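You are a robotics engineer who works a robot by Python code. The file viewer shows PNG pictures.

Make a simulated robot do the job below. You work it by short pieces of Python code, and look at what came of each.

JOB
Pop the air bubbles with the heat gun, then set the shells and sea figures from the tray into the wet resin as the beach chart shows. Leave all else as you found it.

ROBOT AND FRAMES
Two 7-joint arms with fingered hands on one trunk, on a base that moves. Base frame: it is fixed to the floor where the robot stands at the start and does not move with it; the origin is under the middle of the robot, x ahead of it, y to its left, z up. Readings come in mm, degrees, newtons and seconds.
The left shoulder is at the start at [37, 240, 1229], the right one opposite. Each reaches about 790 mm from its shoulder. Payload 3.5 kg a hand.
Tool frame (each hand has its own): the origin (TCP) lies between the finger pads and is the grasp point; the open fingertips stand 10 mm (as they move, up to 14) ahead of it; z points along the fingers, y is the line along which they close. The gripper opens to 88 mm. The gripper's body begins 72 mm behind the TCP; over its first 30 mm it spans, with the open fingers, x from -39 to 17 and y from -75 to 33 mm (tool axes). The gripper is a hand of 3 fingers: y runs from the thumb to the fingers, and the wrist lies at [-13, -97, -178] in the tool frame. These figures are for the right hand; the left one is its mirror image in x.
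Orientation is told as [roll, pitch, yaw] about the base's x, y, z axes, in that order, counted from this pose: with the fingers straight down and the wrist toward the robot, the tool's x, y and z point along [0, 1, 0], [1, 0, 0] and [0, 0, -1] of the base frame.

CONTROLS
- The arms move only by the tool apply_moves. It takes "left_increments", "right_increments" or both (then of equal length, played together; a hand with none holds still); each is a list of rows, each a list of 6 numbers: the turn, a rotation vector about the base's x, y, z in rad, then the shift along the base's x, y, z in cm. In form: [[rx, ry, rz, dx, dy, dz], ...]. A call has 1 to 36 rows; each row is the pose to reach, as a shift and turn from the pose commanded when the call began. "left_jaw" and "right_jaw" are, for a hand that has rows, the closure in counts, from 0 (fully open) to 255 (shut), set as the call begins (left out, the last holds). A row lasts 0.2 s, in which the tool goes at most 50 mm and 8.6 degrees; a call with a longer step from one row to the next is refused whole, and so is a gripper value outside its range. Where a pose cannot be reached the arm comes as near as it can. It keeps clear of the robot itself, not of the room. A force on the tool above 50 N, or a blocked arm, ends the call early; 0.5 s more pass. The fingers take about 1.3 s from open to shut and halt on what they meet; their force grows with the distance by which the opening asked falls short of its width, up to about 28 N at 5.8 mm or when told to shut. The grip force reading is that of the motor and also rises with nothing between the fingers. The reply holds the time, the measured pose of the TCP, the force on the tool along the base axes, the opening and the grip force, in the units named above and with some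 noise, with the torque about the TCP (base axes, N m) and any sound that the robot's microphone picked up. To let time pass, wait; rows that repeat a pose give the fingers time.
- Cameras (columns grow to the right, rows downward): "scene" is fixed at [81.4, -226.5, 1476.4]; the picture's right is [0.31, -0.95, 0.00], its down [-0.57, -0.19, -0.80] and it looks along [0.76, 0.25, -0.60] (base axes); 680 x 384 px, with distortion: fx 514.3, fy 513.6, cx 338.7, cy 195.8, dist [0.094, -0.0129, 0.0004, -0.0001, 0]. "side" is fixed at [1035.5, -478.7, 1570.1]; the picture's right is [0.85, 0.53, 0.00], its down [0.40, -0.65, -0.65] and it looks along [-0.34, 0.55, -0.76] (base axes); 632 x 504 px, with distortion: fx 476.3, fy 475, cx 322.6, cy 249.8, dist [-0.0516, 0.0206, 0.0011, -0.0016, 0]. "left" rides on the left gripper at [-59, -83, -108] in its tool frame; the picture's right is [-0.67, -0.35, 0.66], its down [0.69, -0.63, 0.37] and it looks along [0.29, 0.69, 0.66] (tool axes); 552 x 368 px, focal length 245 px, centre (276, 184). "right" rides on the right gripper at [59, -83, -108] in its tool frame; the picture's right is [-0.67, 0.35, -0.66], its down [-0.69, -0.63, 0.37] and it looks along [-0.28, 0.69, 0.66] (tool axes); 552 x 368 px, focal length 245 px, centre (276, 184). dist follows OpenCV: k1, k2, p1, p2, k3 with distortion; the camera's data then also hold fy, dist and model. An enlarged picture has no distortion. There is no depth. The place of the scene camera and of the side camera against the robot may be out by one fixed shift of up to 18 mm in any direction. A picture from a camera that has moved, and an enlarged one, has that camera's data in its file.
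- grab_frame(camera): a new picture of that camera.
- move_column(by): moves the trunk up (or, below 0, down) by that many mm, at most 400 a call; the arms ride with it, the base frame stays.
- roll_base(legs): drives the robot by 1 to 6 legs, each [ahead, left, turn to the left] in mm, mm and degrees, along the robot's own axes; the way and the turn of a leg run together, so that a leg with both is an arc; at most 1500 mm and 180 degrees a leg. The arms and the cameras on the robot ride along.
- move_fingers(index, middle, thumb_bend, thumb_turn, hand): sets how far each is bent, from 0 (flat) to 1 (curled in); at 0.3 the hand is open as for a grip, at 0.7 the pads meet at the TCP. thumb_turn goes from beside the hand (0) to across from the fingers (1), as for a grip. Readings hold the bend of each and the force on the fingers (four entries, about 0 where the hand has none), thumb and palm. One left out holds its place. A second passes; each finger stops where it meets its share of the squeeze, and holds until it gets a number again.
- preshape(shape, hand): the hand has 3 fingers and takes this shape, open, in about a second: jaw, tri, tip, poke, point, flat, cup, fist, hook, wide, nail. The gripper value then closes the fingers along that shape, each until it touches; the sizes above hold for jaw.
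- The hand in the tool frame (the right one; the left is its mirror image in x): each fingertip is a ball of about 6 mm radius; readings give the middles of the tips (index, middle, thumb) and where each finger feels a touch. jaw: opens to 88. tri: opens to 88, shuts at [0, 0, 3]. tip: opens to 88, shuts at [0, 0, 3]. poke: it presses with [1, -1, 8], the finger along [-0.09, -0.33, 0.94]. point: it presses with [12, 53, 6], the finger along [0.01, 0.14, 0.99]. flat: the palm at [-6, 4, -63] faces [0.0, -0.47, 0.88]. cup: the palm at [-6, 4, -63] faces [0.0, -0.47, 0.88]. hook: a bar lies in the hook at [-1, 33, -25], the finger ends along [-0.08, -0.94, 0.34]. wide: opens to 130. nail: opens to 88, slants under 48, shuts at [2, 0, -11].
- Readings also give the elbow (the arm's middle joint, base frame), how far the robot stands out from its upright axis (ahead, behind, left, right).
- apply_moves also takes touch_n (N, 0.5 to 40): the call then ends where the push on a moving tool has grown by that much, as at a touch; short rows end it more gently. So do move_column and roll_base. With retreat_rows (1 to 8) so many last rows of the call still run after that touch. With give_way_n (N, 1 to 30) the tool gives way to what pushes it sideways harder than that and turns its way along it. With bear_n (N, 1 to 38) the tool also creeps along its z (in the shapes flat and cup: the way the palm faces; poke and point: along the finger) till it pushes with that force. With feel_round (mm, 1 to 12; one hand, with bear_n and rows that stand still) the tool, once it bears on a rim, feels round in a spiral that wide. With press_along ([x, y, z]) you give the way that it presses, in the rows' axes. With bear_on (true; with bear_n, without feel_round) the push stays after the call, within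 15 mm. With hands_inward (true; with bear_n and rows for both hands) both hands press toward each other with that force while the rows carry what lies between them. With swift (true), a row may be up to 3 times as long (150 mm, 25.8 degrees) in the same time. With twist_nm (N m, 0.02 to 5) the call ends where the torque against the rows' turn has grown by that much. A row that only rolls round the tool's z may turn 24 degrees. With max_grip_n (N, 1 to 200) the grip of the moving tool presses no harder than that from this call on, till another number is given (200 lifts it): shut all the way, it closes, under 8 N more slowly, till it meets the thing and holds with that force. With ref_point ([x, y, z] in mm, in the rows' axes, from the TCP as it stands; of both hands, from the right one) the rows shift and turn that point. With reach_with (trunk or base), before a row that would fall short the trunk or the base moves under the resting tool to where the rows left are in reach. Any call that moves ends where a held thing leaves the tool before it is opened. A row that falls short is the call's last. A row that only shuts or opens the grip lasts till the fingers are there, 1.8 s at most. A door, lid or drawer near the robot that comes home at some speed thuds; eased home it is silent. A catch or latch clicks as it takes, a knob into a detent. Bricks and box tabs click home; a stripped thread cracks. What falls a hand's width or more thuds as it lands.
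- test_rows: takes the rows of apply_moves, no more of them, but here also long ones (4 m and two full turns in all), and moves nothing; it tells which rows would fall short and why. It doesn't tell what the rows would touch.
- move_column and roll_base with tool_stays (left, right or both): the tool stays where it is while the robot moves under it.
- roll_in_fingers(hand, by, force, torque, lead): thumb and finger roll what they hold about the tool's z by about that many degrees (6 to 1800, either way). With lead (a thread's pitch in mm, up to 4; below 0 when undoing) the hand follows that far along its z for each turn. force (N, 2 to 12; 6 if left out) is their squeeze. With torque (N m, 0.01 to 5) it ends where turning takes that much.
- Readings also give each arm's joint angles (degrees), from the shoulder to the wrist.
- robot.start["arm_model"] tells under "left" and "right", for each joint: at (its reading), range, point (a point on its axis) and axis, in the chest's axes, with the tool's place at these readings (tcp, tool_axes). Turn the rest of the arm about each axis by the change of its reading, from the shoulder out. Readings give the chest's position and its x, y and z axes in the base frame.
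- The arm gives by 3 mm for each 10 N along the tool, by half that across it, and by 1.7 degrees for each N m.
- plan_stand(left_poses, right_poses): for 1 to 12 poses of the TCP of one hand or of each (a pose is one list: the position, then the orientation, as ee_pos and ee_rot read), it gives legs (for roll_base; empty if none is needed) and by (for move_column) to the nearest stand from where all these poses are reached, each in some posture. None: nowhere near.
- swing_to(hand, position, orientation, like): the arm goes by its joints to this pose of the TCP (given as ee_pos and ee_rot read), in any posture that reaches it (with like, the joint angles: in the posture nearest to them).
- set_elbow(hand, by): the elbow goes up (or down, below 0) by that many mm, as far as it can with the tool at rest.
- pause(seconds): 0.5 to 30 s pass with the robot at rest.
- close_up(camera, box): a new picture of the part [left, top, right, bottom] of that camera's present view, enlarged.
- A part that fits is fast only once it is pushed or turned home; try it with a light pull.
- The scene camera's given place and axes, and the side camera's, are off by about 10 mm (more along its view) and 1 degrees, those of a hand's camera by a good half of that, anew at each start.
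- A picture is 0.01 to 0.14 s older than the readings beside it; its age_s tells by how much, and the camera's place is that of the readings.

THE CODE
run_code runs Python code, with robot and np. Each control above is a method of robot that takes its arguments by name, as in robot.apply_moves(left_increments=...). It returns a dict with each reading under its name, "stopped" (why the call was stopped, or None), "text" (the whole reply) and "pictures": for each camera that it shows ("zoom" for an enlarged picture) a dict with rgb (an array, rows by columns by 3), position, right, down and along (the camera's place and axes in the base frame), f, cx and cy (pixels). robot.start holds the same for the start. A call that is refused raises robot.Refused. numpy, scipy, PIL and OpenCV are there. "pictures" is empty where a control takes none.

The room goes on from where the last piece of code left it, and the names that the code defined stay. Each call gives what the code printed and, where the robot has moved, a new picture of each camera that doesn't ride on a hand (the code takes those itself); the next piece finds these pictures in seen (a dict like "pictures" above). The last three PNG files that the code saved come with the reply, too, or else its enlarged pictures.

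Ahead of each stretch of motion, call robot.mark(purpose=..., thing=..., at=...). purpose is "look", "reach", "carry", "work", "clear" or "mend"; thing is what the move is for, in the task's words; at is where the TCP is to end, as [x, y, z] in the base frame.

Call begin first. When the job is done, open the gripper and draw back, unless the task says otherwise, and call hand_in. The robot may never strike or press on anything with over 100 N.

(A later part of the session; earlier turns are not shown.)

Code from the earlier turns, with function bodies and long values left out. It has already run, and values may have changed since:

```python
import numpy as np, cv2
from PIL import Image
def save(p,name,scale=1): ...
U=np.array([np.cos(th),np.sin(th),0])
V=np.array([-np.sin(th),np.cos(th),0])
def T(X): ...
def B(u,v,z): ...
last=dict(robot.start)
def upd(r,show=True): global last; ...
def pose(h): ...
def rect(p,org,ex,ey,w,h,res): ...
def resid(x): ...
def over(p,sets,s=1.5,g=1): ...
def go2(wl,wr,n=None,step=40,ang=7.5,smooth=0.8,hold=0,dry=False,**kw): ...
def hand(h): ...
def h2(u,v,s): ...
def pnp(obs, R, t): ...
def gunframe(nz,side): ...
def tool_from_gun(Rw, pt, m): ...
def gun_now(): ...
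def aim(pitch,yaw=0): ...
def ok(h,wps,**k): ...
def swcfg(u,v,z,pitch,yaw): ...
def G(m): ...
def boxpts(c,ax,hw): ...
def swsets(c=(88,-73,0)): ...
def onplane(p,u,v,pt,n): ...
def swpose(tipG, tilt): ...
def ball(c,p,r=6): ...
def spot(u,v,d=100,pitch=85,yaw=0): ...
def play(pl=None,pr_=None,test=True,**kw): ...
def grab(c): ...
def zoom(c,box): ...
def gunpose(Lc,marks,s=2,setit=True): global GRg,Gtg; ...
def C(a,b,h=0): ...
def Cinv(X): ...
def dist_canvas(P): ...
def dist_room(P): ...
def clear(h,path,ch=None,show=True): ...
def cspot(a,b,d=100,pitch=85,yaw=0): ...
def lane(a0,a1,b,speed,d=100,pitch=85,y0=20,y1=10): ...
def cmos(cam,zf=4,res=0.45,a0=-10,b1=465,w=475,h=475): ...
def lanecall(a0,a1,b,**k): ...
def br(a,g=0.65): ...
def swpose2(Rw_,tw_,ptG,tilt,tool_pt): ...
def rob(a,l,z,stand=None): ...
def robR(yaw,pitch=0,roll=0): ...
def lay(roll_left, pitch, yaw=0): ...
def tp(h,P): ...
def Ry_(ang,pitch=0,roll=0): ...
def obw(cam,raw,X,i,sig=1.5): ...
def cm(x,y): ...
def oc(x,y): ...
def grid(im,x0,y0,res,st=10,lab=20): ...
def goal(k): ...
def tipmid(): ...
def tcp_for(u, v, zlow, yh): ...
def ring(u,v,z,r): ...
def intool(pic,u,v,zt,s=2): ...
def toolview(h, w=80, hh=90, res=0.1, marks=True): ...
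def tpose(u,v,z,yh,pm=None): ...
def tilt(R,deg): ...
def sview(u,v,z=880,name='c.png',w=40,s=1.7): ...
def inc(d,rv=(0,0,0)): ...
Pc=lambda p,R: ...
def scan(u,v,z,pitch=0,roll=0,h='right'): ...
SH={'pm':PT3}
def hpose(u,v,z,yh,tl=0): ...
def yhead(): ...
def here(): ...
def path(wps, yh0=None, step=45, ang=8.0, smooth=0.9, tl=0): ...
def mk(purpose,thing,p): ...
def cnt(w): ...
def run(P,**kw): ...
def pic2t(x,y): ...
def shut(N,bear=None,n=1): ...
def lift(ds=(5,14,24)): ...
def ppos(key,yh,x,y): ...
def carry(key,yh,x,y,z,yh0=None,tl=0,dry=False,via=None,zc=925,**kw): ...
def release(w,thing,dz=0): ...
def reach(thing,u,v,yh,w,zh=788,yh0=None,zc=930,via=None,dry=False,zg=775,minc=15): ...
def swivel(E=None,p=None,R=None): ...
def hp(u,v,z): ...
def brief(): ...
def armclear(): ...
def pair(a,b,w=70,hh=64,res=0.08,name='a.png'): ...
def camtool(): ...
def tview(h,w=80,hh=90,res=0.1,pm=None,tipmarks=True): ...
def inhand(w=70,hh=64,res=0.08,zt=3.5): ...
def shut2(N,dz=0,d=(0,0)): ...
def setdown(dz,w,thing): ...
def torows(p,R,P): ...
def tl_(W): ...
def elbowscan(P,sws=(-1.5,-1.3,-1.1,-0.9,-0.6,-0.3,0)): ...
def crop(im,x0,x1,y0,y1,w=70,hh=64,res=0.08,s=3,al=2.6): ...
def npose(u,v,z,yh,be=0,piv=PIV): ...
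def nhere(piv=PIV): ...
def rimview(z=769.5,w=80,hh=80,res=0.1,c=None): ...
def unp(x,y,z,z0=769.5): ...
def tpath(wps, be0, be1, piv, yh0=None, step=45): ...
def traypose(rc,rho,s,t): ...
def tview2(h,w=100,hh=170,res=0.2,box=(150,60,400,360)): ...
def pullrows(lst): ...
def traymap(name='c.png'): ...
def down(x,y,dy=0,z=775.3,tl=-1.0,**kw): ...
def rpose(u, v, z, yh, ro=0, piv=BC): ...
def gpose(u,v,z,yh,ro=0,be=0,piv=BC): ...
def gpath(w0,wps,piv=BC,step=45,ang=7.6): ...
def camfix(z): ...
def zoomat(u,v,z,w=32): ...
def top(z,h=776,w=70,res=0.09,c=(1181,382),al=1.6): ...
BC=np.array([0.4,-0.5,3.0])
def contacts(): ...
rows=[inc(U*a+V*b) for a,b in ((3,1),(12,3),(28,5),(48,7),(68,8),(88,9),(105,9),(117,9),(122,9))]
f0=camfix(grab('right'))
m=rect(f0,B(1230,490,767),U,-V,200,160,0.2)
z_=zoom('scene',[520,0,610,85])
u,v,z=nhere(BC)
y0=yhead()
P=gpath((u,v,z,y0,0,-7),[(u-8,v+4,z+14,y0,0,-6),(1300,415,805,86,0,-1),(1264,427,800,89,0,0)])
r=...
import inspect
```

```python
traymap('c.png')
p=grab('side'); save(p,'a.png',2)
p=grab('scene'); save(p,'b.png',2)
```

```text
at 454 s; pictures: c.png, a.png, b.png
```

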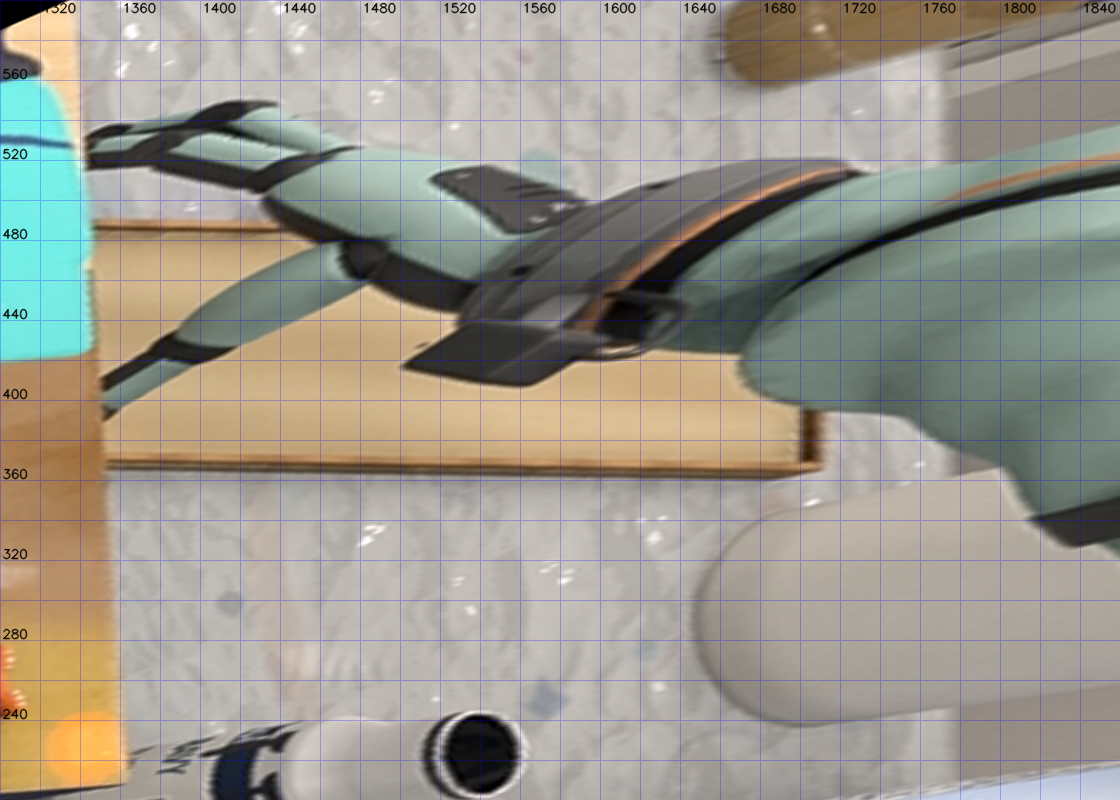

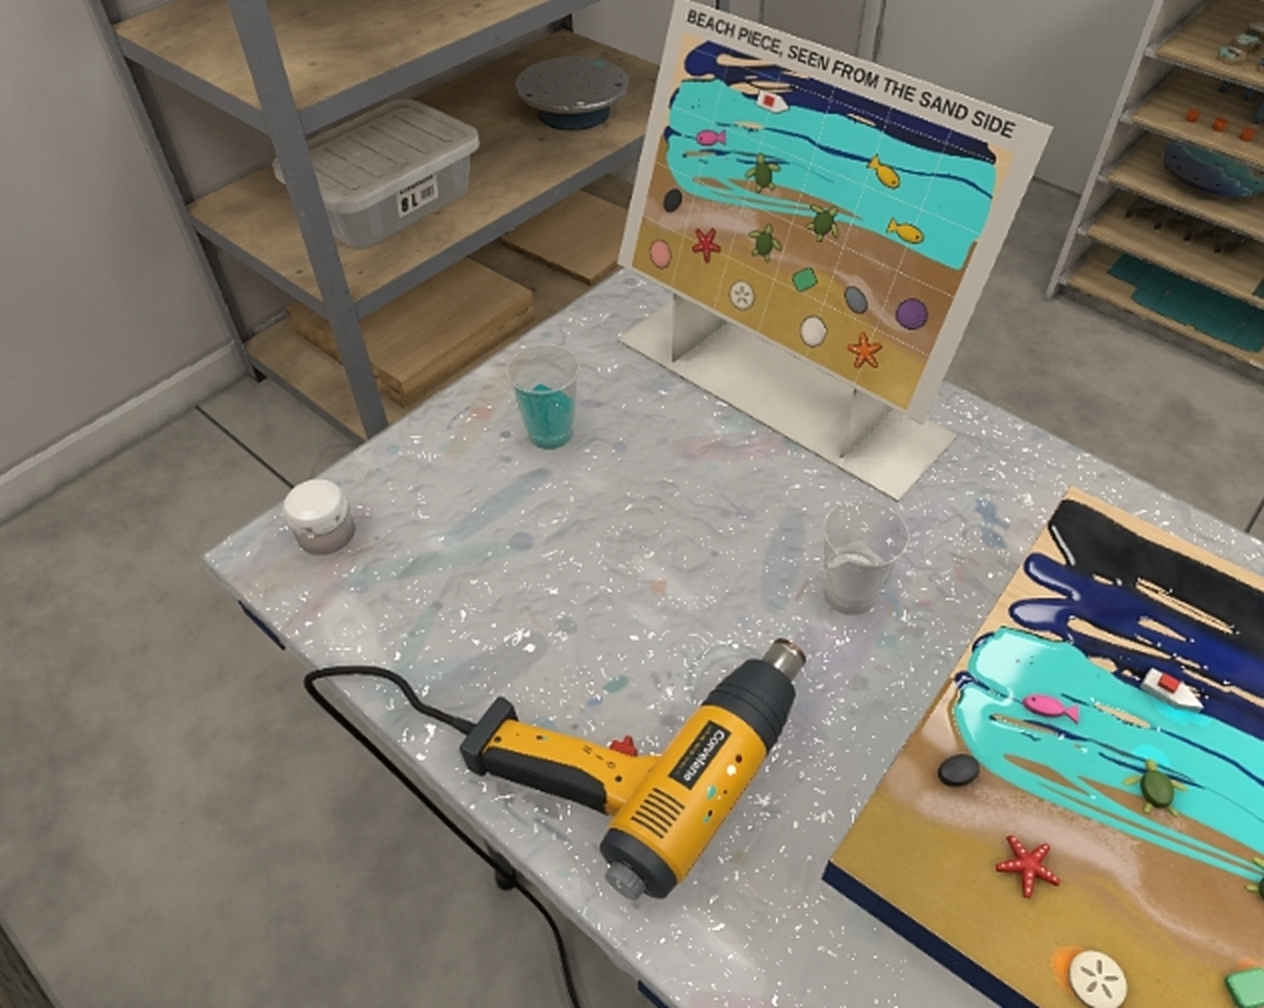

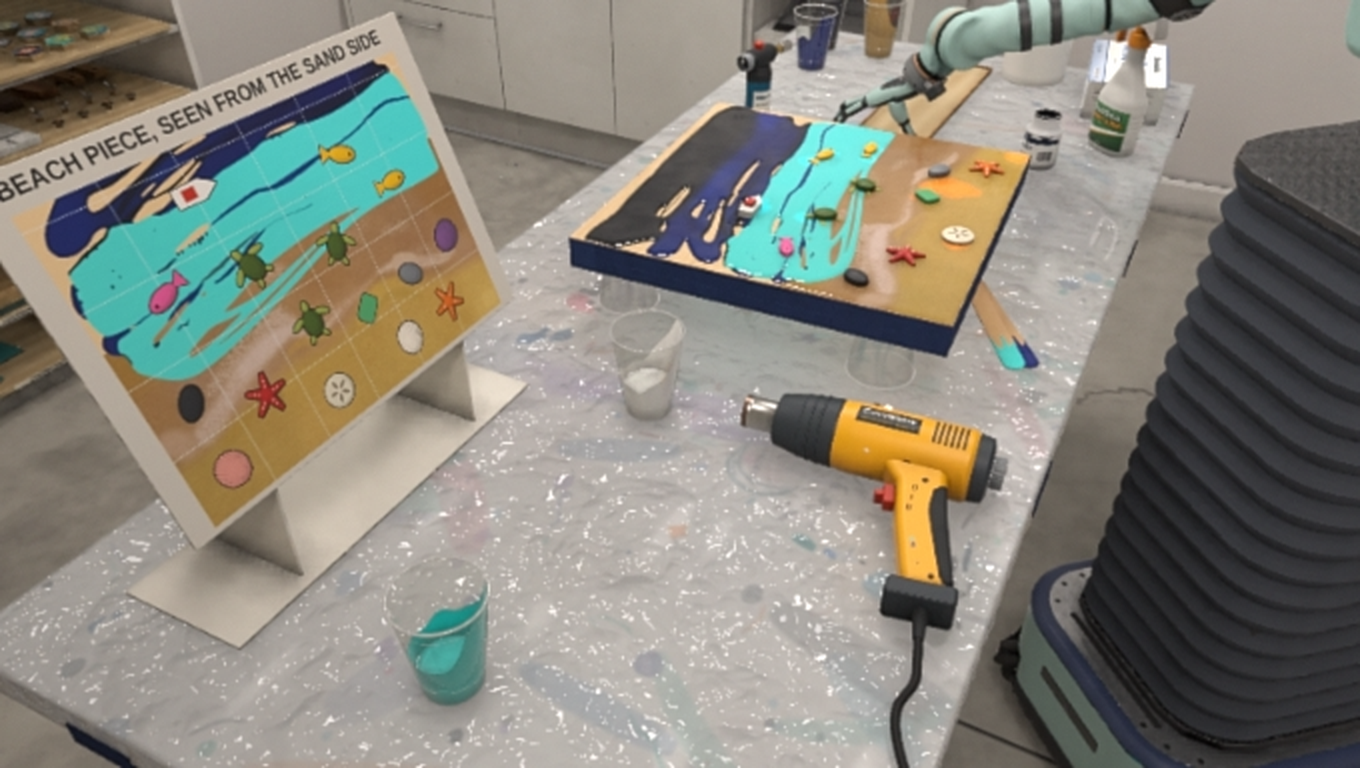

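```python
u,v,_=here()
mk('reach','tray',(u,v,758.5))
r=run([hpose(u,v,zz,89) for zz in (770,762,758.5)])
print(r['stopped'])
if r['stopped'] is None:
    r=shut(11,n=1)
    print(r['stopped'])
print(here(),yhead()); contacts()
im=tview2(769.5,w=140,res=0.17)
```

```text
t 455.1 stopped None
at [1262.5  425.6  758.6] 89.1 {'wrist_force': [-0.5, 0.2, -0.3], 'width': 129.5, 'grasp_force': 0.1, 'finger forces': [0.0, 0.0, 0.0, 0.0, 0.0, 0.1], 'fingertips': [[5.5, 69.7, -11.9], [-9.1, 71.8, -11.1], [0.0, -70.9, -12.6]], 'touch': [[2.3, -0.3, 5.1], None, None]}
  elbow (-70, array([1336.,   71., 1039.]), 511)
None
t 456.0 stopped None
at [1261.3  426.3  758.7] 89.2 {'wrist_force': [-0.4, 1.6, 1.6], 'width': 123.5, 'grasp_force': 5.7, 'finger forces': [2.1, 0.9, 0.0, 0.1, 2.3, 0.1], 'fingertips': [[4.8, 65.6, -8.2], [-9.8, 66.5, -6.9], [-0.7, -67.7, -10.0]], 'touch': [[4.9, 61.3, -10.6], [-8.9, 61.5, -6.2], [-0.2, -58.6, -11.7]]}
  elbow (-71, array([1342.,   71., 1038.]), 511)
None
[1261.3  426.3  758.7] 89.15
0 [ 0.1 -4.3 -2.4] world -0.2 -4.3 2.4
2 [ 0.5  9.1 -1.7] world -0.4 9.1 1.7
at 456 s; pictures: scene, side, 1341_zoom.png
```

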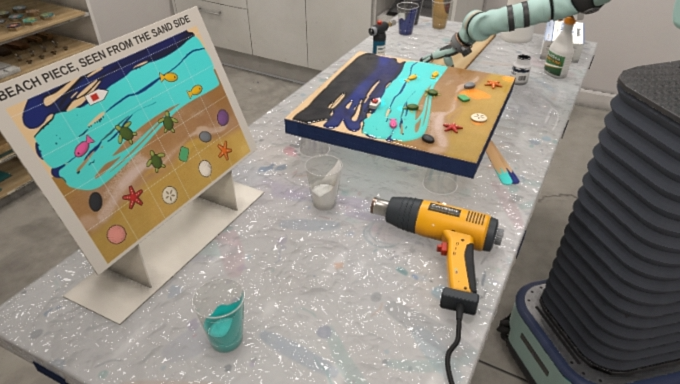

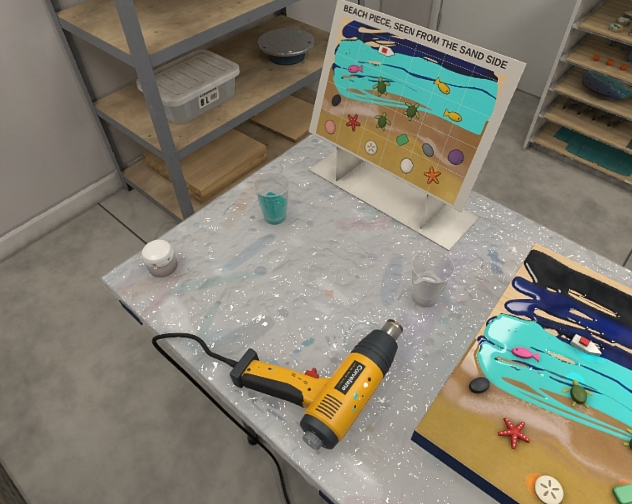

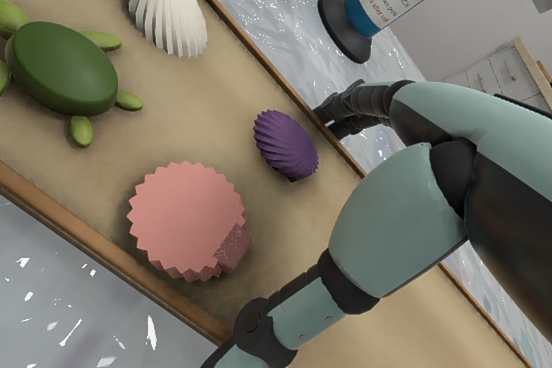

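```python
u,v,z=here()
P=[hpose(u+d,v+d*0.05,758.5,89) for d in (8,24,46,70,92,106,112)]
clear('right',P)
armclear()
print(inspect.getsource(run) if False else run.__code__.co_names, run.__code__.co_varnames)
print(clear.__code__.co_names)
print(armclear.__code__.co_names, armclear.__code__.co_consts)
```

```text
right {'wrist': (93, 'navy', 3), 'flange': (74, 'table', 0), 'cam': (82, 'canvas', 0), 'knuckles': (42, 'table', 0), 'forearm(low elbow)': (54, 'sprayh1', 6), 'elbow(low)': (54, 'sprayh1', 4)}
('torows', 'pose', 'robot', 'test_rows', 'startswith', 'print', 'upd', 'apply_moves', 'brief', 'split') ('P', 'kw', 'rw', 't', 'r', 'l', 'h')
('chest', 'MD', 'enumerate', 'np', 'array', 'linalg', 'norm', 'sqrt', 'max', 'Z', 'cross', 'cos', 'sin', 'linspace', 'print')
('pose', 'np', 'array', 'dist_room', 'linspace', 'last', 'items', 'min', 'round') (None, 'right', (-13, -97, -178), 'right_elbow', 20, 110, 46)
at 456 s; pictures: none, as the robot has not moved
```

```python
mk('work','tray',(u+112,v+5.6,758.5))
r=run(P)
print(r['stopped'], here(), yhead()); armclear(); contacts()
im=tview2(769.5,w=140,res=0.17)
traymap('c.png')
```

```text
t 457.9 stopped None
at [1374.   430.7  759.1] 89.1 {'wrist_force': [-2.3, -0.9, 6.0], 'width': 121.9, 'grasp_force': 5.1, 'finger forces': [0.8, 2.5, 0.0, 0.0, 3.9, 0.0], 'fingertips': [[5.1, 63.5, -8.5], [-9.2, 63.8, -6.5], [-0.7, -67.7, -10.0]], 'touch': [[5.6, 57.6, -10.2], [-8.2, 66.1, -0.9], [-0.2, -61.5, -10.5]]}
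  elbow (-83, array([1358.,   82., 1071.]), 554)
None [1374.   430.7  759.1] 89.14999999999999
0 [ 0.5 -5.9 -1.7] world -0.6 -5.9 1.7
2 [ 0.5  6.2 -0.5] world -0.4 6.2 0.5
at 458 s; pictures: scene, side, c.png
```

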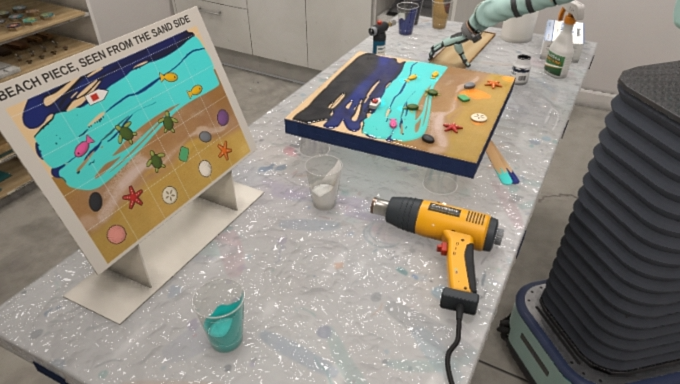

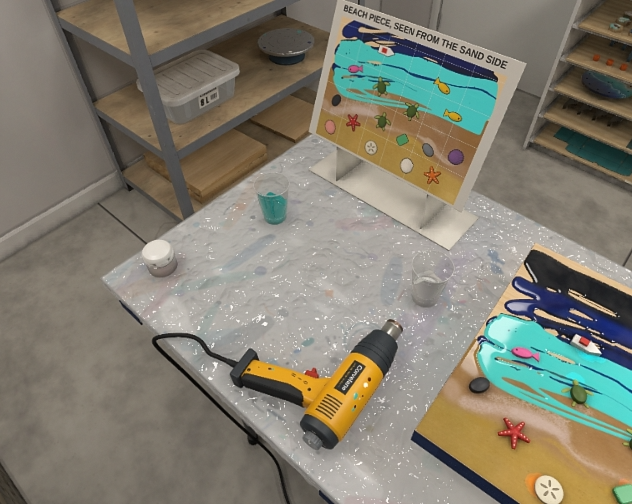

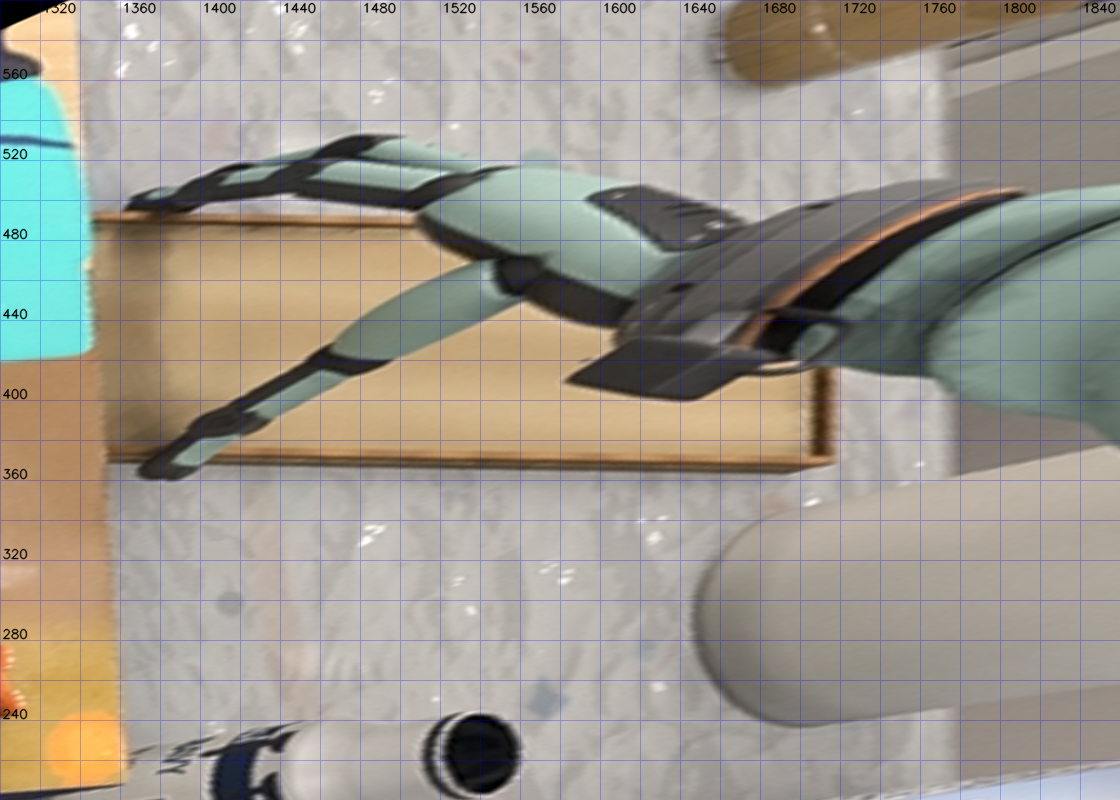

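```python
p=grab('right'); save(p,'a.png',2)
z_=zoom('scene',[420,0,560,80]); save(z_,'b.png',1)
print(last['text'][:1500])
print(U,V)
```

```text
t: 457.9
left_ee_pos: [859.4, -933.4, 983.5]
left_ee_rot: [1.1, 0.9, 151.2]
left_wrist_force: [0.3, 0.2, -0.3]
left_torque: [-0.04, 0.02, 0.03]
left_width: 82.2
left_grasp_force: 0.1
left_shape: jaw
left_bend: [0.31, 0.3, 0.34, 0.97]
left_finger forces: [0.0, 0.1, 0.0, 0.0, 0.0, 0.1]
left_fingertips: [[-5.5, 48.4, 2.7], [9.5, 49.5, 4.5], [0.2, -49.0, 0.9]]
left_joint angles: [-52.5, 0.4, 78.3, 137.1, -132.6, 98.1, 123.6]
left_elbow: [1204.8, -961.4, 1061.7]
right_ee_pos: [1759.1, -26.6, 759.1]
right_ee_rot: [-0.1, 0.0, 79.3]
right_wrist_force: [-2.3, -0.9, 6.0]
right_torque: [-0.02, -0.01, -0.06]
right_width: 121.9
right_grasp_force: 5.1
right_shape: wide
right_bend: [0.2, 0.21, 0.0, 1.0]
right_finger forces: [0.8, 2.5, 0.0, 0.0, 3.9, 0.0]
right_fingertips: [[5.1, 63.5, -8.5], [-9.2, 63.8, -6.5], [-0.7, -67.7, -10.0]]
right_touch: [[5.6, 57.6, -10.2], [-8.2, 66.1, -0.9], [-0.2, -61.5, -10.5]]
right_joint angles: [-11.6, 56.4, 8.6, 51.8, 74.9, -32.5, 10.2]
right_elbow: [1681.3, -369.0, 1070.6]
right joints allow a turn about the tool's z of: [0.0, 0.0]
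trunk travel left (down, up): [-308.0, 147.0]
robot x, y, heading: [1268.6, -641.7, 123.7]
stands out: [297.0, 310.0, 548.0, 812.0]
chest position: [1277.7, -650.6, 1232.7]
chest axes: [[-0.5552, 0.8298, -0.0572], [-0.8311, -0.5561, -0.0002], [-0.032, 0.0474, 0.9984]]
[ 1.  -0.2  0. ] [0.2 1.  0. ]
at 458 s; pictures: a.png, b.png
```

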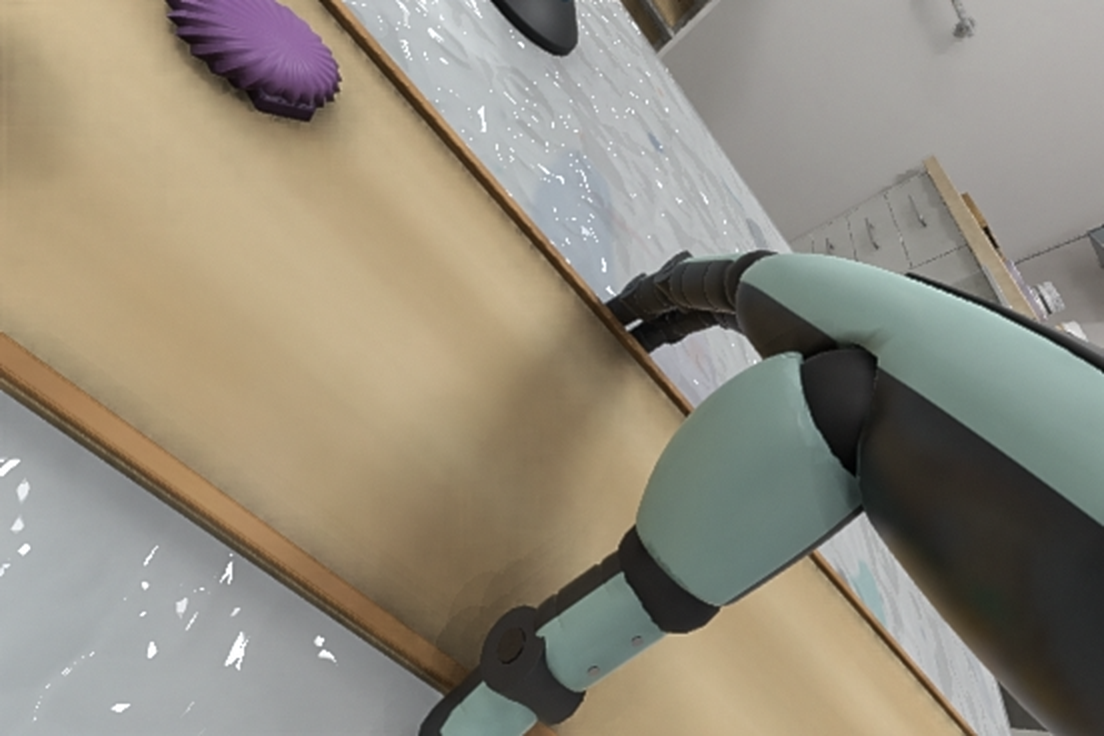

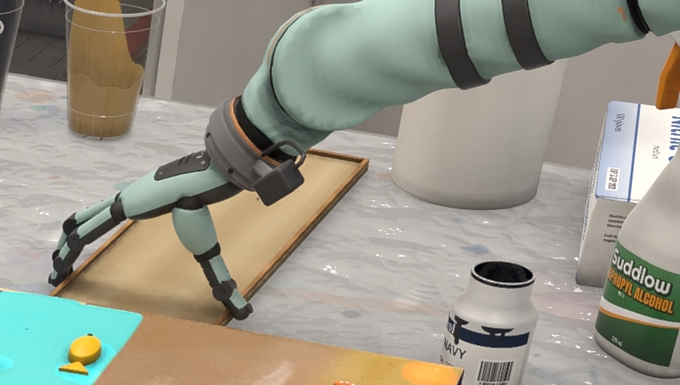

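```python
u,v,z=here()
P=[hpose(u+d,v+d*0.05,760,89) for d in (8,24,46,70,92,107)]
clear('right',P)
rw=torows(P,pose('right')) if False else None
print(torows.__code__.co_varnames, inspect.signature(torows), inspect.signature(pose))
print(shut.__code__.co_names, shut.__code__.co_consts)
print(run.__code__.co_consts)
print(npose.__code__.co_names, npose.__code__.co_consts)
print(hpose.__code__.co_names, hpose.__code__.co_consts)
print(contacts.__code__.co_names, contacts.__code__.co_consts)
```

```text
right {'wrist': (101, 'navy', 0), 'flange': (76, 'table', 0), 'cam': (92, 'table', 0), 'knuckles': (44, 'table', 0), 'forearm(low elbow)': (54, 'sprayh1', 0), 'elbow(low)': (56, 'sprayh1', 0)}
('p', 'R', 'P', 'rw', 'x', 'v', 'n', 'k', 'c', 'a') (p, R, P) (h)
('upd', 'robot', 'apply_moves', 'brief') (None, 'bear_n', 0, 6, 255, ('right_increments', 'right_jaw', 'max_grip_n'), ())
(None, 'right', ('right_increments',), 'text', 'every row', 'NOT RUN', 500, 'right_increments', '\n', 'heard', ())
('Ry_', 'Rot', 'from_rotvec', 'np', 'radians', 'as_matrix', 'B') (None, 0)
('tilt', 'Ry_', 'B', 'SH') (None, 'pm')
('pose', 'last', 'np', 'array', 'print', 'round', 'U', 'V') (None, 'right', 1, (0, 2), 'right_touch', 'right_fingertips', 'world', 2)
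at 458 s; pictures: none, as the robot has not moved
```

```python
def test(P,h='right'):
    p,R=pose(h)
    rw=torows(p,R,P)
    t=robot.test_rows(**{h+'_increments':rw})
    print(t['text'][:600])
test(P)
for be in (0,2):
    pp,RR=npose(u,v,760,89,be,np.array([0,-67.7,-10.]))
    print(be, tl_(pp), [np.round(tl_(pp+RR@np.array(f)),1) for f in last['right_fingertips']])
```

```text
right hand would fall short: row 5, 6 (row 5: the arm is stretched; short by 17.0 mm and 0.0 degrees; the last pose is in reach with the trunk moved by -150.0 mm; with reach_with the robot looks for a place from which the rows are in reach)
right fingertips at the last pose, as now bent (base frame): [[1873.0, 24.0, 767.0], [1887.0, 22.0, 765.0], [1853.0, -106.0, 769.0]]
Traceback (most recent call last):
  File "code228", line 9, in <module>
    print(be, tl_(pp), [np.round(tl_(pp+RR@np.array(f)),1) for f in last['right_fingertips']])
              ~~~^^^^
  File "code145", line 11, in tl_
    print(robot.test_rows(right_increments=torows(*pose('right'),[hpose(*w) for w in W]))['text'].split('\n')[0][:260])
                                                                  ~~~~~^^^^
TypeError: hpose() argument after * must be an iterable, not numpy.float64
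at 458 s; pictures: scene, side
```

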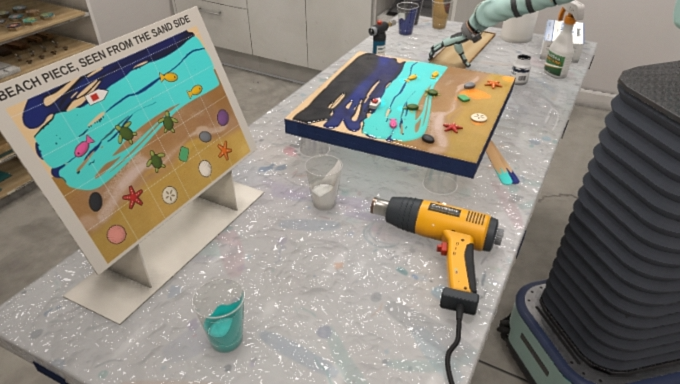

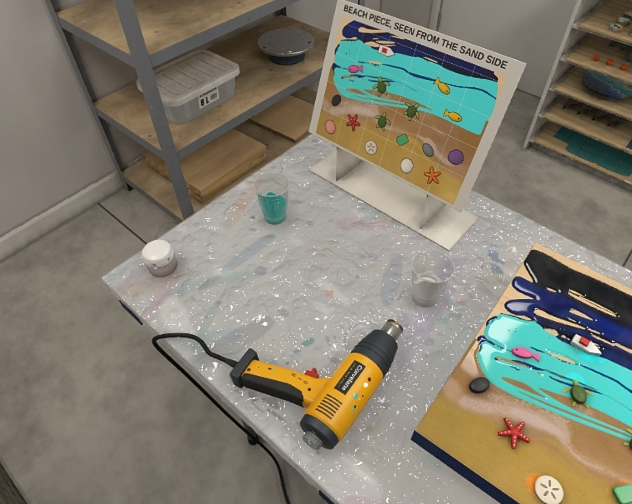

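```python
mk('mend','tray',(u,v,760.8))
r=run([hpose(u,v,760.8,89)]*2,right_jaw=255,max_grip_n=16)
print(r['stopped']); contacts()
```

```text
t 458.5 stopped None
at [1374.3  431.   759.6] 89.1 {'wrist_force': [-1.8, -1.0, 2.7], 'width': 121.9, 'grasp_force': 5.2, 'finger forces': [0.8, 1.0, 0.1, 0.0, 3.6, 0.1], 'fingertips': [[5.2, 64.0, -7.1], [-8.8, 64.3, -5.1], [-0.7, -67.7, -10.0]], 'touch': [[6.0, 58.3, -8.5], [-8.1, 61.4, -2.7], [0.4, -62.2, -9.2]]}
  elbow (-84, array([1360.,   84., 1072.]), 555)
None
0 [ 0.8 -5.7 -1.4] world -0.9 -5.7 1.4
2 [1.1 5.5 0.8] world -1.0 5.5 -0.8
at 459 s; pictures: scene, side
```

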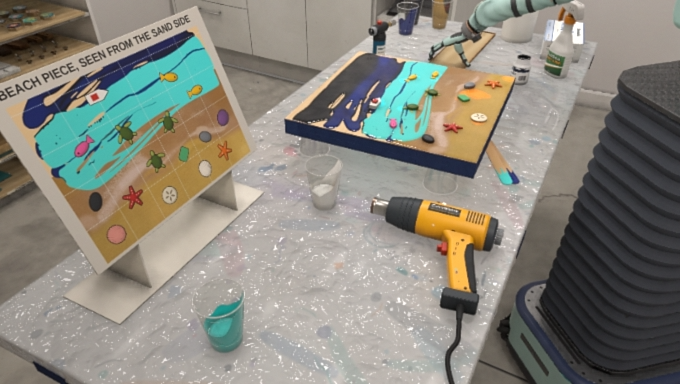

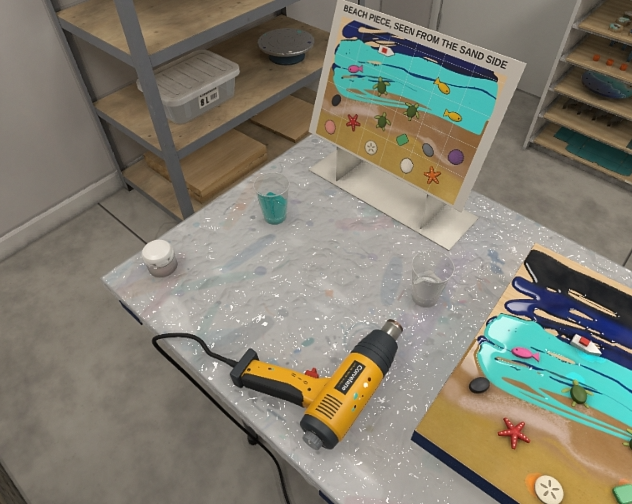

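```python
mk('mend','tray',(1328,430.6,760.3))
r=run([hpose(1374.3,430.2,761,89),hpose(1374.3,429.9,761.5,89),hpose(1360,430.1,762,89),hpose(1340,430.4,761.5,89),hpose(1328,430.6,760.3,89)],right_jaw=0)
print(r['stopped'])
if r['stopped'] is None:
    r=shut(18,n=2)
    print(r['stopped']); contacts()
im=tview2(769.5,w=140,res=0.17); save(im,'a.png') if im is not None and False else None
```

```text
t 460.0 stopped None
at [1329.6  431.4  760.5] 89.1 {'wrist_force': [-0.5, 0.1, -0.4], 'width': 129.5, 'grasp_force': 0.1, 'finger forces': [0.0, 0.1, 0.0, 0.1, 0.0, 0.0], 'fingertips': [[6.1, 70.2, -13.0], [-9.2, 70.7, -10.7], [0.0, -69.7, -12.8]], 'touch': [[6.0, 58.3, -8.5], [-8.1, 61.4, -2.7], [0.4, -62.2, -9.2]]}
  elbow (-81, array([1361.,   79., 1063.]), 535)
None
t 461.2 stopped None
at [1327.5  431.6  762.8] 89.1 {'wrist_force': [-0.3, 0.2, 2.6], 'width': 116.9, 'grasp_force': 6.7, 'finger forces': [5.1, 1.7, 0.0, 0.1, 5.9, 0.1], 'fingertips': [[5.5, 61.3, -5.2], [-8.9, 62.3, -3.8], [0.8, -67.2, -9.1]], 'touch': [[4.9, 57.1, -6.2], [-8.7, 56.9, -4.7], [0.6, -63.0, -7.4]]}
  elbow (-81, array([1359.,   79., 1064.]), 534)
None
0 [-0.6 -4.2 -1. ] world 0.5 -4.2 1.0
2 [-0.2  4.2  1.7] world 0.3 4.2 -1.7
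at 461 s; pictures: scene, side, 1360_zoom.png
```

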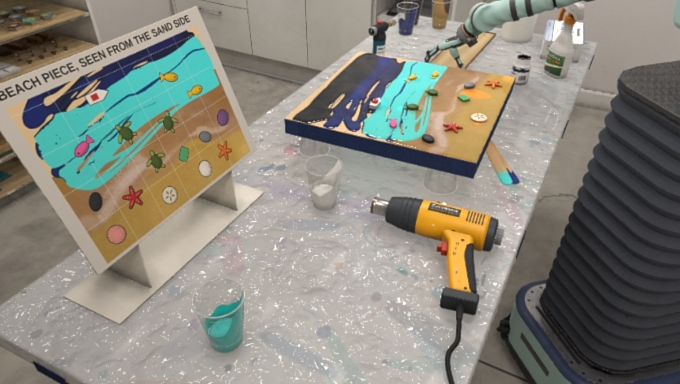

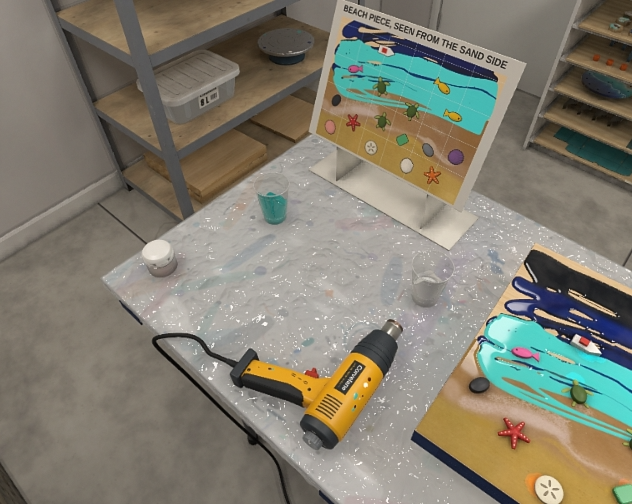

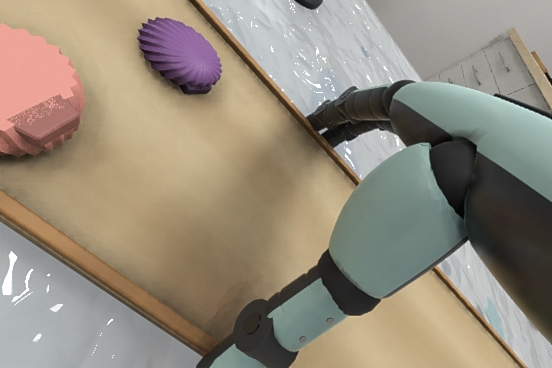

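```python
import cv2
def purp():
    im=grab('right')['rgb'].astype(int)
    R_,G_,B_=im[...,0],im[...,1],im[...,2]
    m=(B_>G_+25)&(R_>G_+15)&(B_>R_-5)
    ys,xs=np.nonzero(m); return np.array([xs.mean(),ys.mean()]),m.sum()
c0,n0=purp(); print(c0,n0)
u,v,z=here()
mk('work','tray',(u+107,v+2,z))
r=run([hpose(u+d,v,z-0.5,89) for d in (4,13,25)])
c1,n1=purp(); print(c1,n1,r['stopped'])
if r['stopped'] is None and np.linalg.norm(c1-c0)<9:
    r=run([hpose(u+d,v+d*0.02,z-0.5,89) for d in (32,46,64,82,97,105,108)])
    print(purp(),r['stopped'])
armclear()
traymap('c.png')
```

```text
[198.7 101.1] 2069
t 462.3 stopped None
at [1351.4  431.9  762.2] 89.1 {'wrist_force': [-2.7, 0.1, 3.4], 'width': 119.6, 'grasp_force': 5.3, 'finger forces': [2.5, 0.1, 0.1, 0.0, 3.7, 0.0], 'fingertips': [[5.1, 58.6, -3.6], [-9.1, 60.4, -4.0], [0.9, -68.5, -11.2]], 'touch': [[6.7, 53.9, -7.2], None, [1.0, -65.9, -6.8]]}
  elbow (-85, array([1365.,   82., 1072.]), 544)
[176.3  83.2] 2353 None
at 462 s; pictures: scene, side, c.png
```

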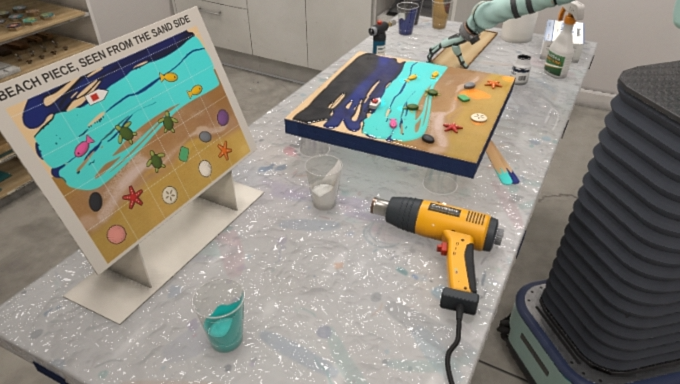

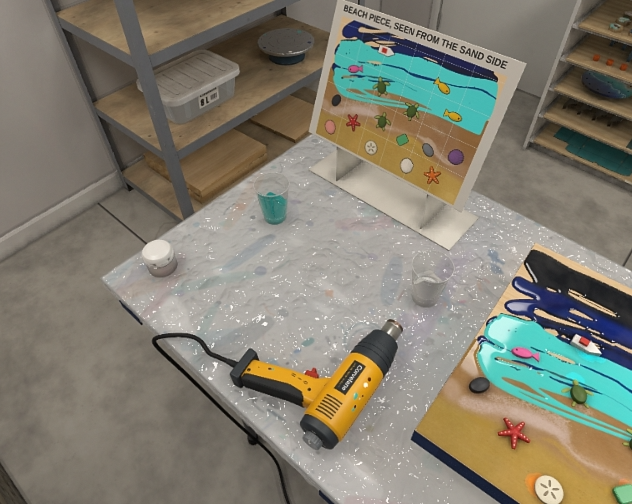

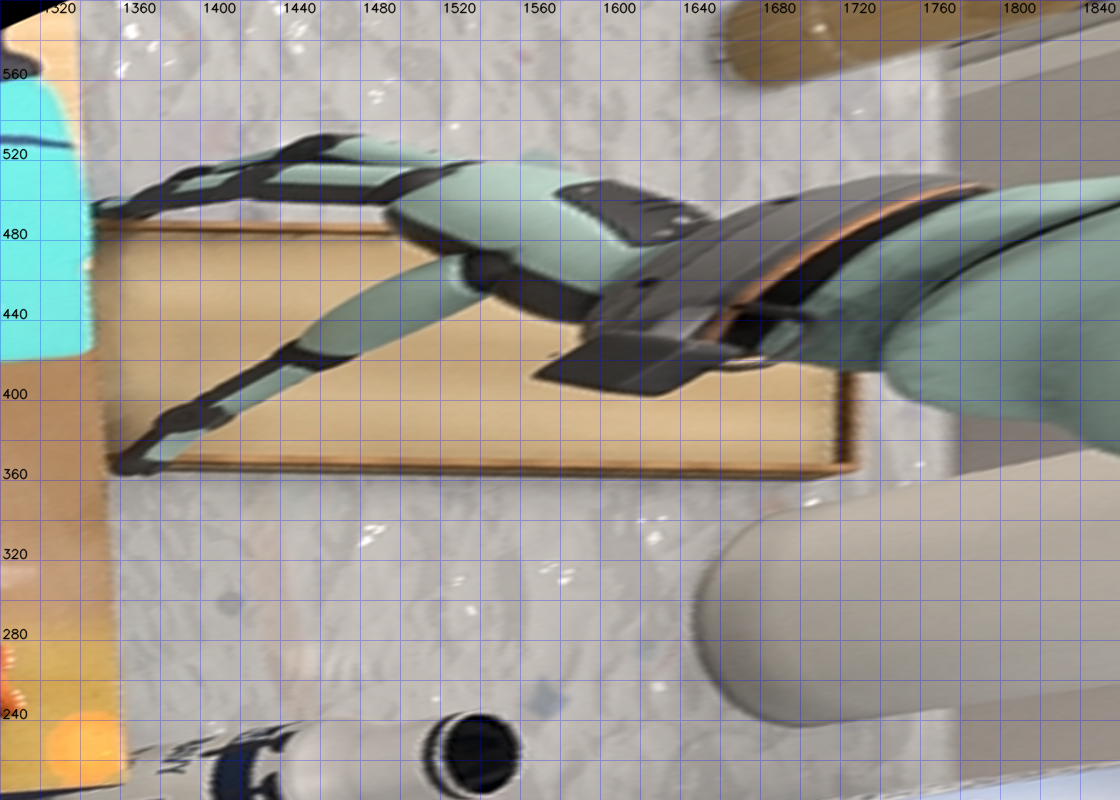

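```python
mk('mend','tray',(1342,426.3,760))
O=np.zeros(3)
r=run([npose(1351,430.5,763,89,0,O),npose(1349,427.5,763,89,-0.4,O),npose(1345,426.0,762,89,-0.7,O),npose(1342,426.0,760,89,-0.7,O)],right_jaw=0)
print(r['stopped'])
if r['stopped'] is None:
    r=shut(18,n=2)
    print(r['stopped']); contacts()
    p,R=pose('right'); print([np.round(T(p+R@np.array(f)),1) for f in last['right_fingertips']])
```

```text
NOT RUN right hand would fall short: row 1, 2, 3, 4 (row 1: the arm is stretched; short by 109.0 mm and 0.0 degrees; the last pose is in reach with the trunk moved by -150.0 mm; with reach_with the robot looks for a place from which the rows are in reach)
right fingertips at the last pose, as now bent (base frame): [[1403.0, 247.0, 763.0], [1417.0, 246.0, 763.0], [1383.0, 122.0, 768.0]]
Traceback (most recent call last):
  File "code232", line 4, in <module>
    print(r['stopped'])
          ~^^^^^^^^^^^
TypeError: 'NoneType' object is not subscriptable
at 462 s; pictures: scene, side
```

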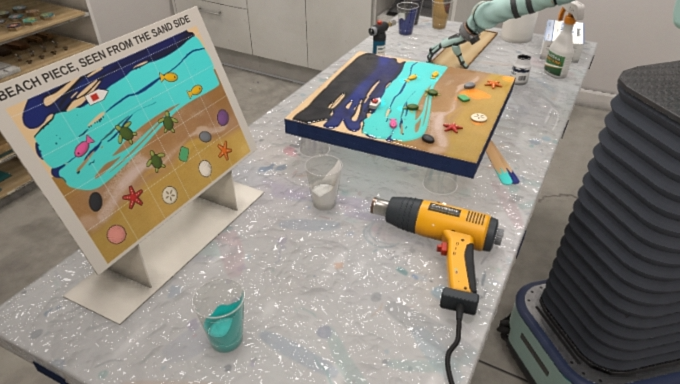

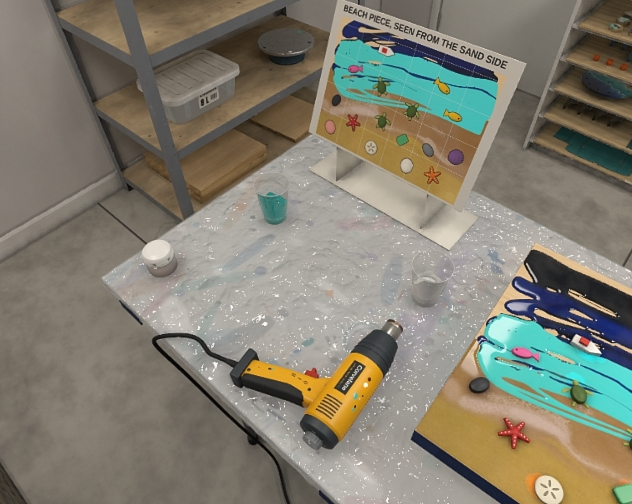

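```python
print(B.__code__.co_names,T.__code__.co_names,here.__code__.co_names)
print(U.tolist(),V.tolist())
Oe=np.array([1759.1,-26.6,0])-1374.0*U-430.7*V
print(Oe.tolist())
p,R=pose('right')
print((p-1351.4*U-431.9*V).tolist())
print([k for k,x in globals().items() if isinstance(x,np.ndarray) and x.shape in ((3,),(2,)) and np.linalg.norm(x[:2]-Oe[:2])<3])
```

```text
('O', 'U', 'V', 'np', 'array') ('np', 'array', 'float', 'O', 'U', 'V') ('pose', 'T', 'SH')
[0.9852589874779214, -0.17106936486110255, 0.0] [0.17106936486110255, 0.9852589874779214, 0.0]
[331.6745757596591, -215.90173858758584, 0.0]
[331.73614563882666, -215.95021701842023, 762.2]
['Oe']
at 462 s; pictures: none, as the robot has not moved
```

```python
print(SH)
O=np.array([331.7,-215.93,0.0])
print(here(), T(p))
print(hpose(1351.4,431.9,762.2,89.1)[0], npose(1351.4,431.9,762.2,89.1,0,np.zeros(3))[0], p)
print(goal('T3') if False else '')
traymap('c.png')
```

```text
{'pm': array([ 2. , -2.4,  0. ])}
[1349.4  429.5  762.2] [1351.4  431.9  762.2]
[1739.5  -19.6  762.2] [1737.1  -21.6  762.2] [1737.1  -21.6  762.2]
at 462 s; pictures: c.png
```

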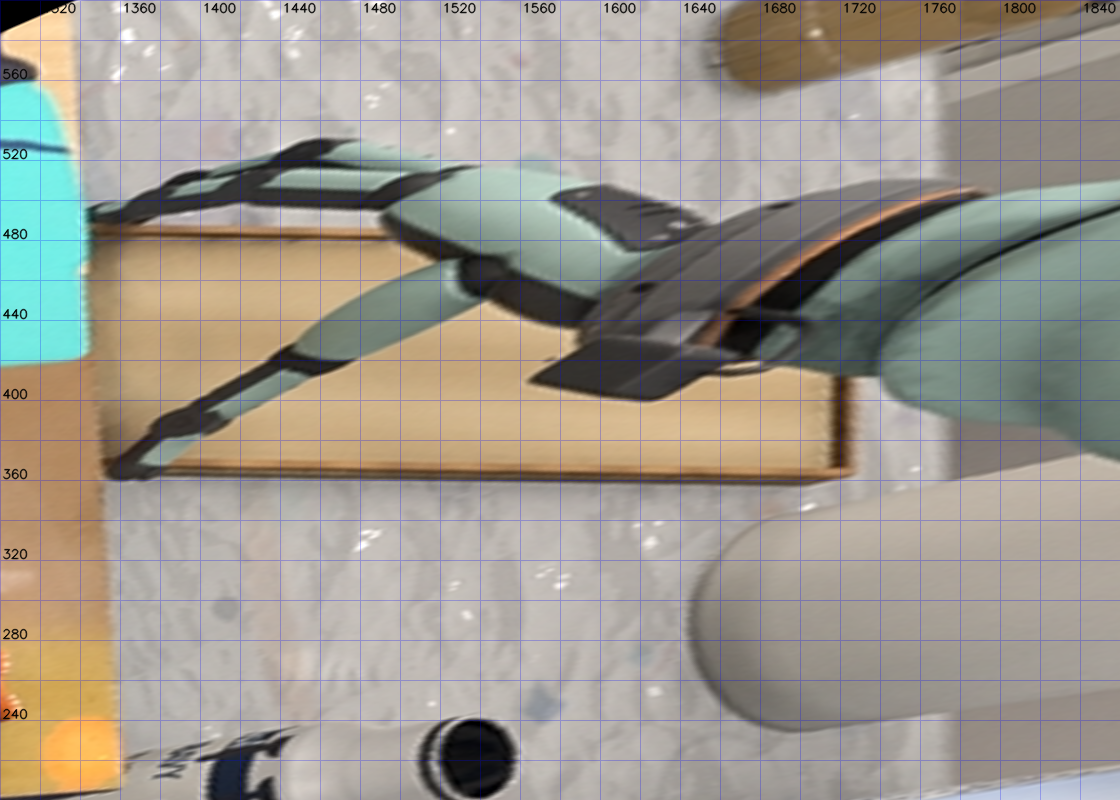

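```python
O=np.array([329.32,-217.95,0.0]); O_SAVE=O.copy()
print(here(),T(pose('right')[0]))
assert np.linalg.norm(here()-np.array([1351.4,431.9,762.2]))<0.3
Z3=np.zeros(3)
mk('mend','tray',(1344,428.4,760))
r=run([npose(1353,432.9,763,89,0,Z3),npose(1351,429.9,763,89,-0.4,Z3),npose(1347,428.4,762,89,-0.7,Z3),npose(1344,428.4,760,89,-0.7,Z3)],right_jaw=0)
print(r['stopped'])
if r['stopped'] is None:
    r=shut(18,n=2)
    print(r['stopped']); contacts()
    p,R=pose('right'); print([np.round(T(p+R@np.array(f)),1) for f in last['right_fingertips']])
```

```text
[1351.4  431.9  762.2] [1353.4  434.3  762.2]
t 463.4 stopped None
at [1343.4  424.4  758.1] 89.1 {'wrist_force': [0.3, -0.2, 1.2], 'width': 125.9, 'grasp_force': 0.1, 'finger forces': [0.3, 0.0, 0.0, 0.1, 1.2, 0.1], 'fingertips': [[4.2, 64.9, -7.6], [-8.8, 64.9, -7.9], [1.2, -69.8, -13.4]], 'touch': [None, None, [-0.5, -60.7, -12.4]]}
  elbow (-80, array([1360.,   71., 1062.]), 537)
None
t 464.3 stopped None
at [1344.   426.4  761.1] 89.1 {'wrist_force': [0.1, 0.3, 7.2], 'width': 120.5, 'grasp_force': 0.1, 'finger forces': [0.0, 6.2, 0.0, 0.1, 0.6, 0.0], 'fingertips': [[4.2, 64.9, -7.6], [-9.2, 62.9, -3.5], [0.0, -69.7, -11.7]], 'touch': [None, [-8.2, 66.0, 1.7], [0.7, -63.3, -9.9]]}
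  elbow (-82, array([1362.,   71., 1066.]), 536)
None
2 [0.7 6.4 1.8] world -0.6 6.4 -1.7
[array([1343. ,  493.6,  769.8]), array([1356.3,  491.4,  765.7]), array([1344.9,  358.9,  771.6])]
at 464 s; pictures: scene, side
```

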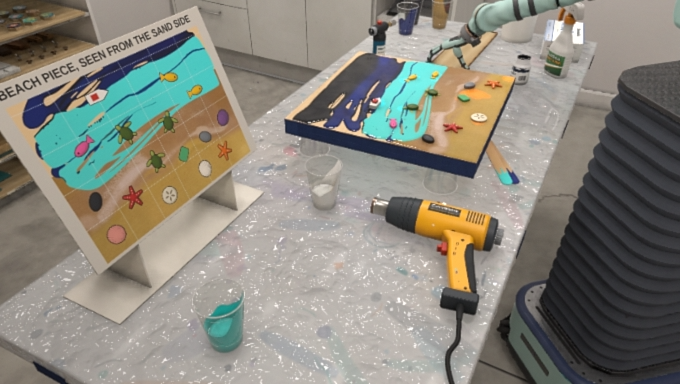

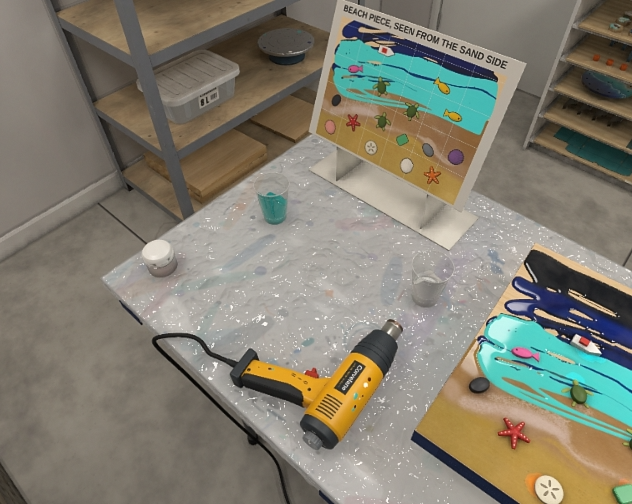

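```python
def tipsT():
    p,R=pose('right'); return [np.round(T(p+R@np.array(f)),1) for f in last['right_fingertips']]
mk('mend','tray',(1346,424.6,760))
r=run([npose(1346,428.3,764,89,-1,Z3),npose(1346,426.5,765,89,-1.7,Z3),npose(1346,425,765,89,-1.7,Z3),npose(1346,424.6,764,89,-1.7,Z3),npose(1346,424.6,763.5,89,-1.7,Z3)],right_jaw=0)
print(r['stopped'],T(pose('right')[0]),tipsT())
im=tview2(769.5,w=140,res=0.17)
print(type(im))
```

```text
t 465.5 stopped None
at [1344.4  420.2  759.1] 89.1 {'wrist_force': [0.2, -0.4, 0.6], 'width': 129.4, 'grasp_force': 0.1, 'finger forces': [0.0, 0.1, 0.0, 0.1, 0.0, 0.0], 'fingertips': [[4.9, 70.2, -11.8], [-10.0, 71.0, -10.7], [-0.3, -70.7, -13.2]], 'touch': [None, [-8.2, 66.0, 1.7], [0.7, -63.3, -9.9]]}
  elbow (-83, array([1369.,   66., 1066.]), 533)
None [1346.4  422.6  759.2] [array([1342.7,  492.6,  772.6]), array([1357.6,  493.2,  771.5]), array([1345.5,  351.6,  770.8])]
<class 'numpy.ndarray'>
at 466 s; pictures: scene, side, 1378_zoom.png
```

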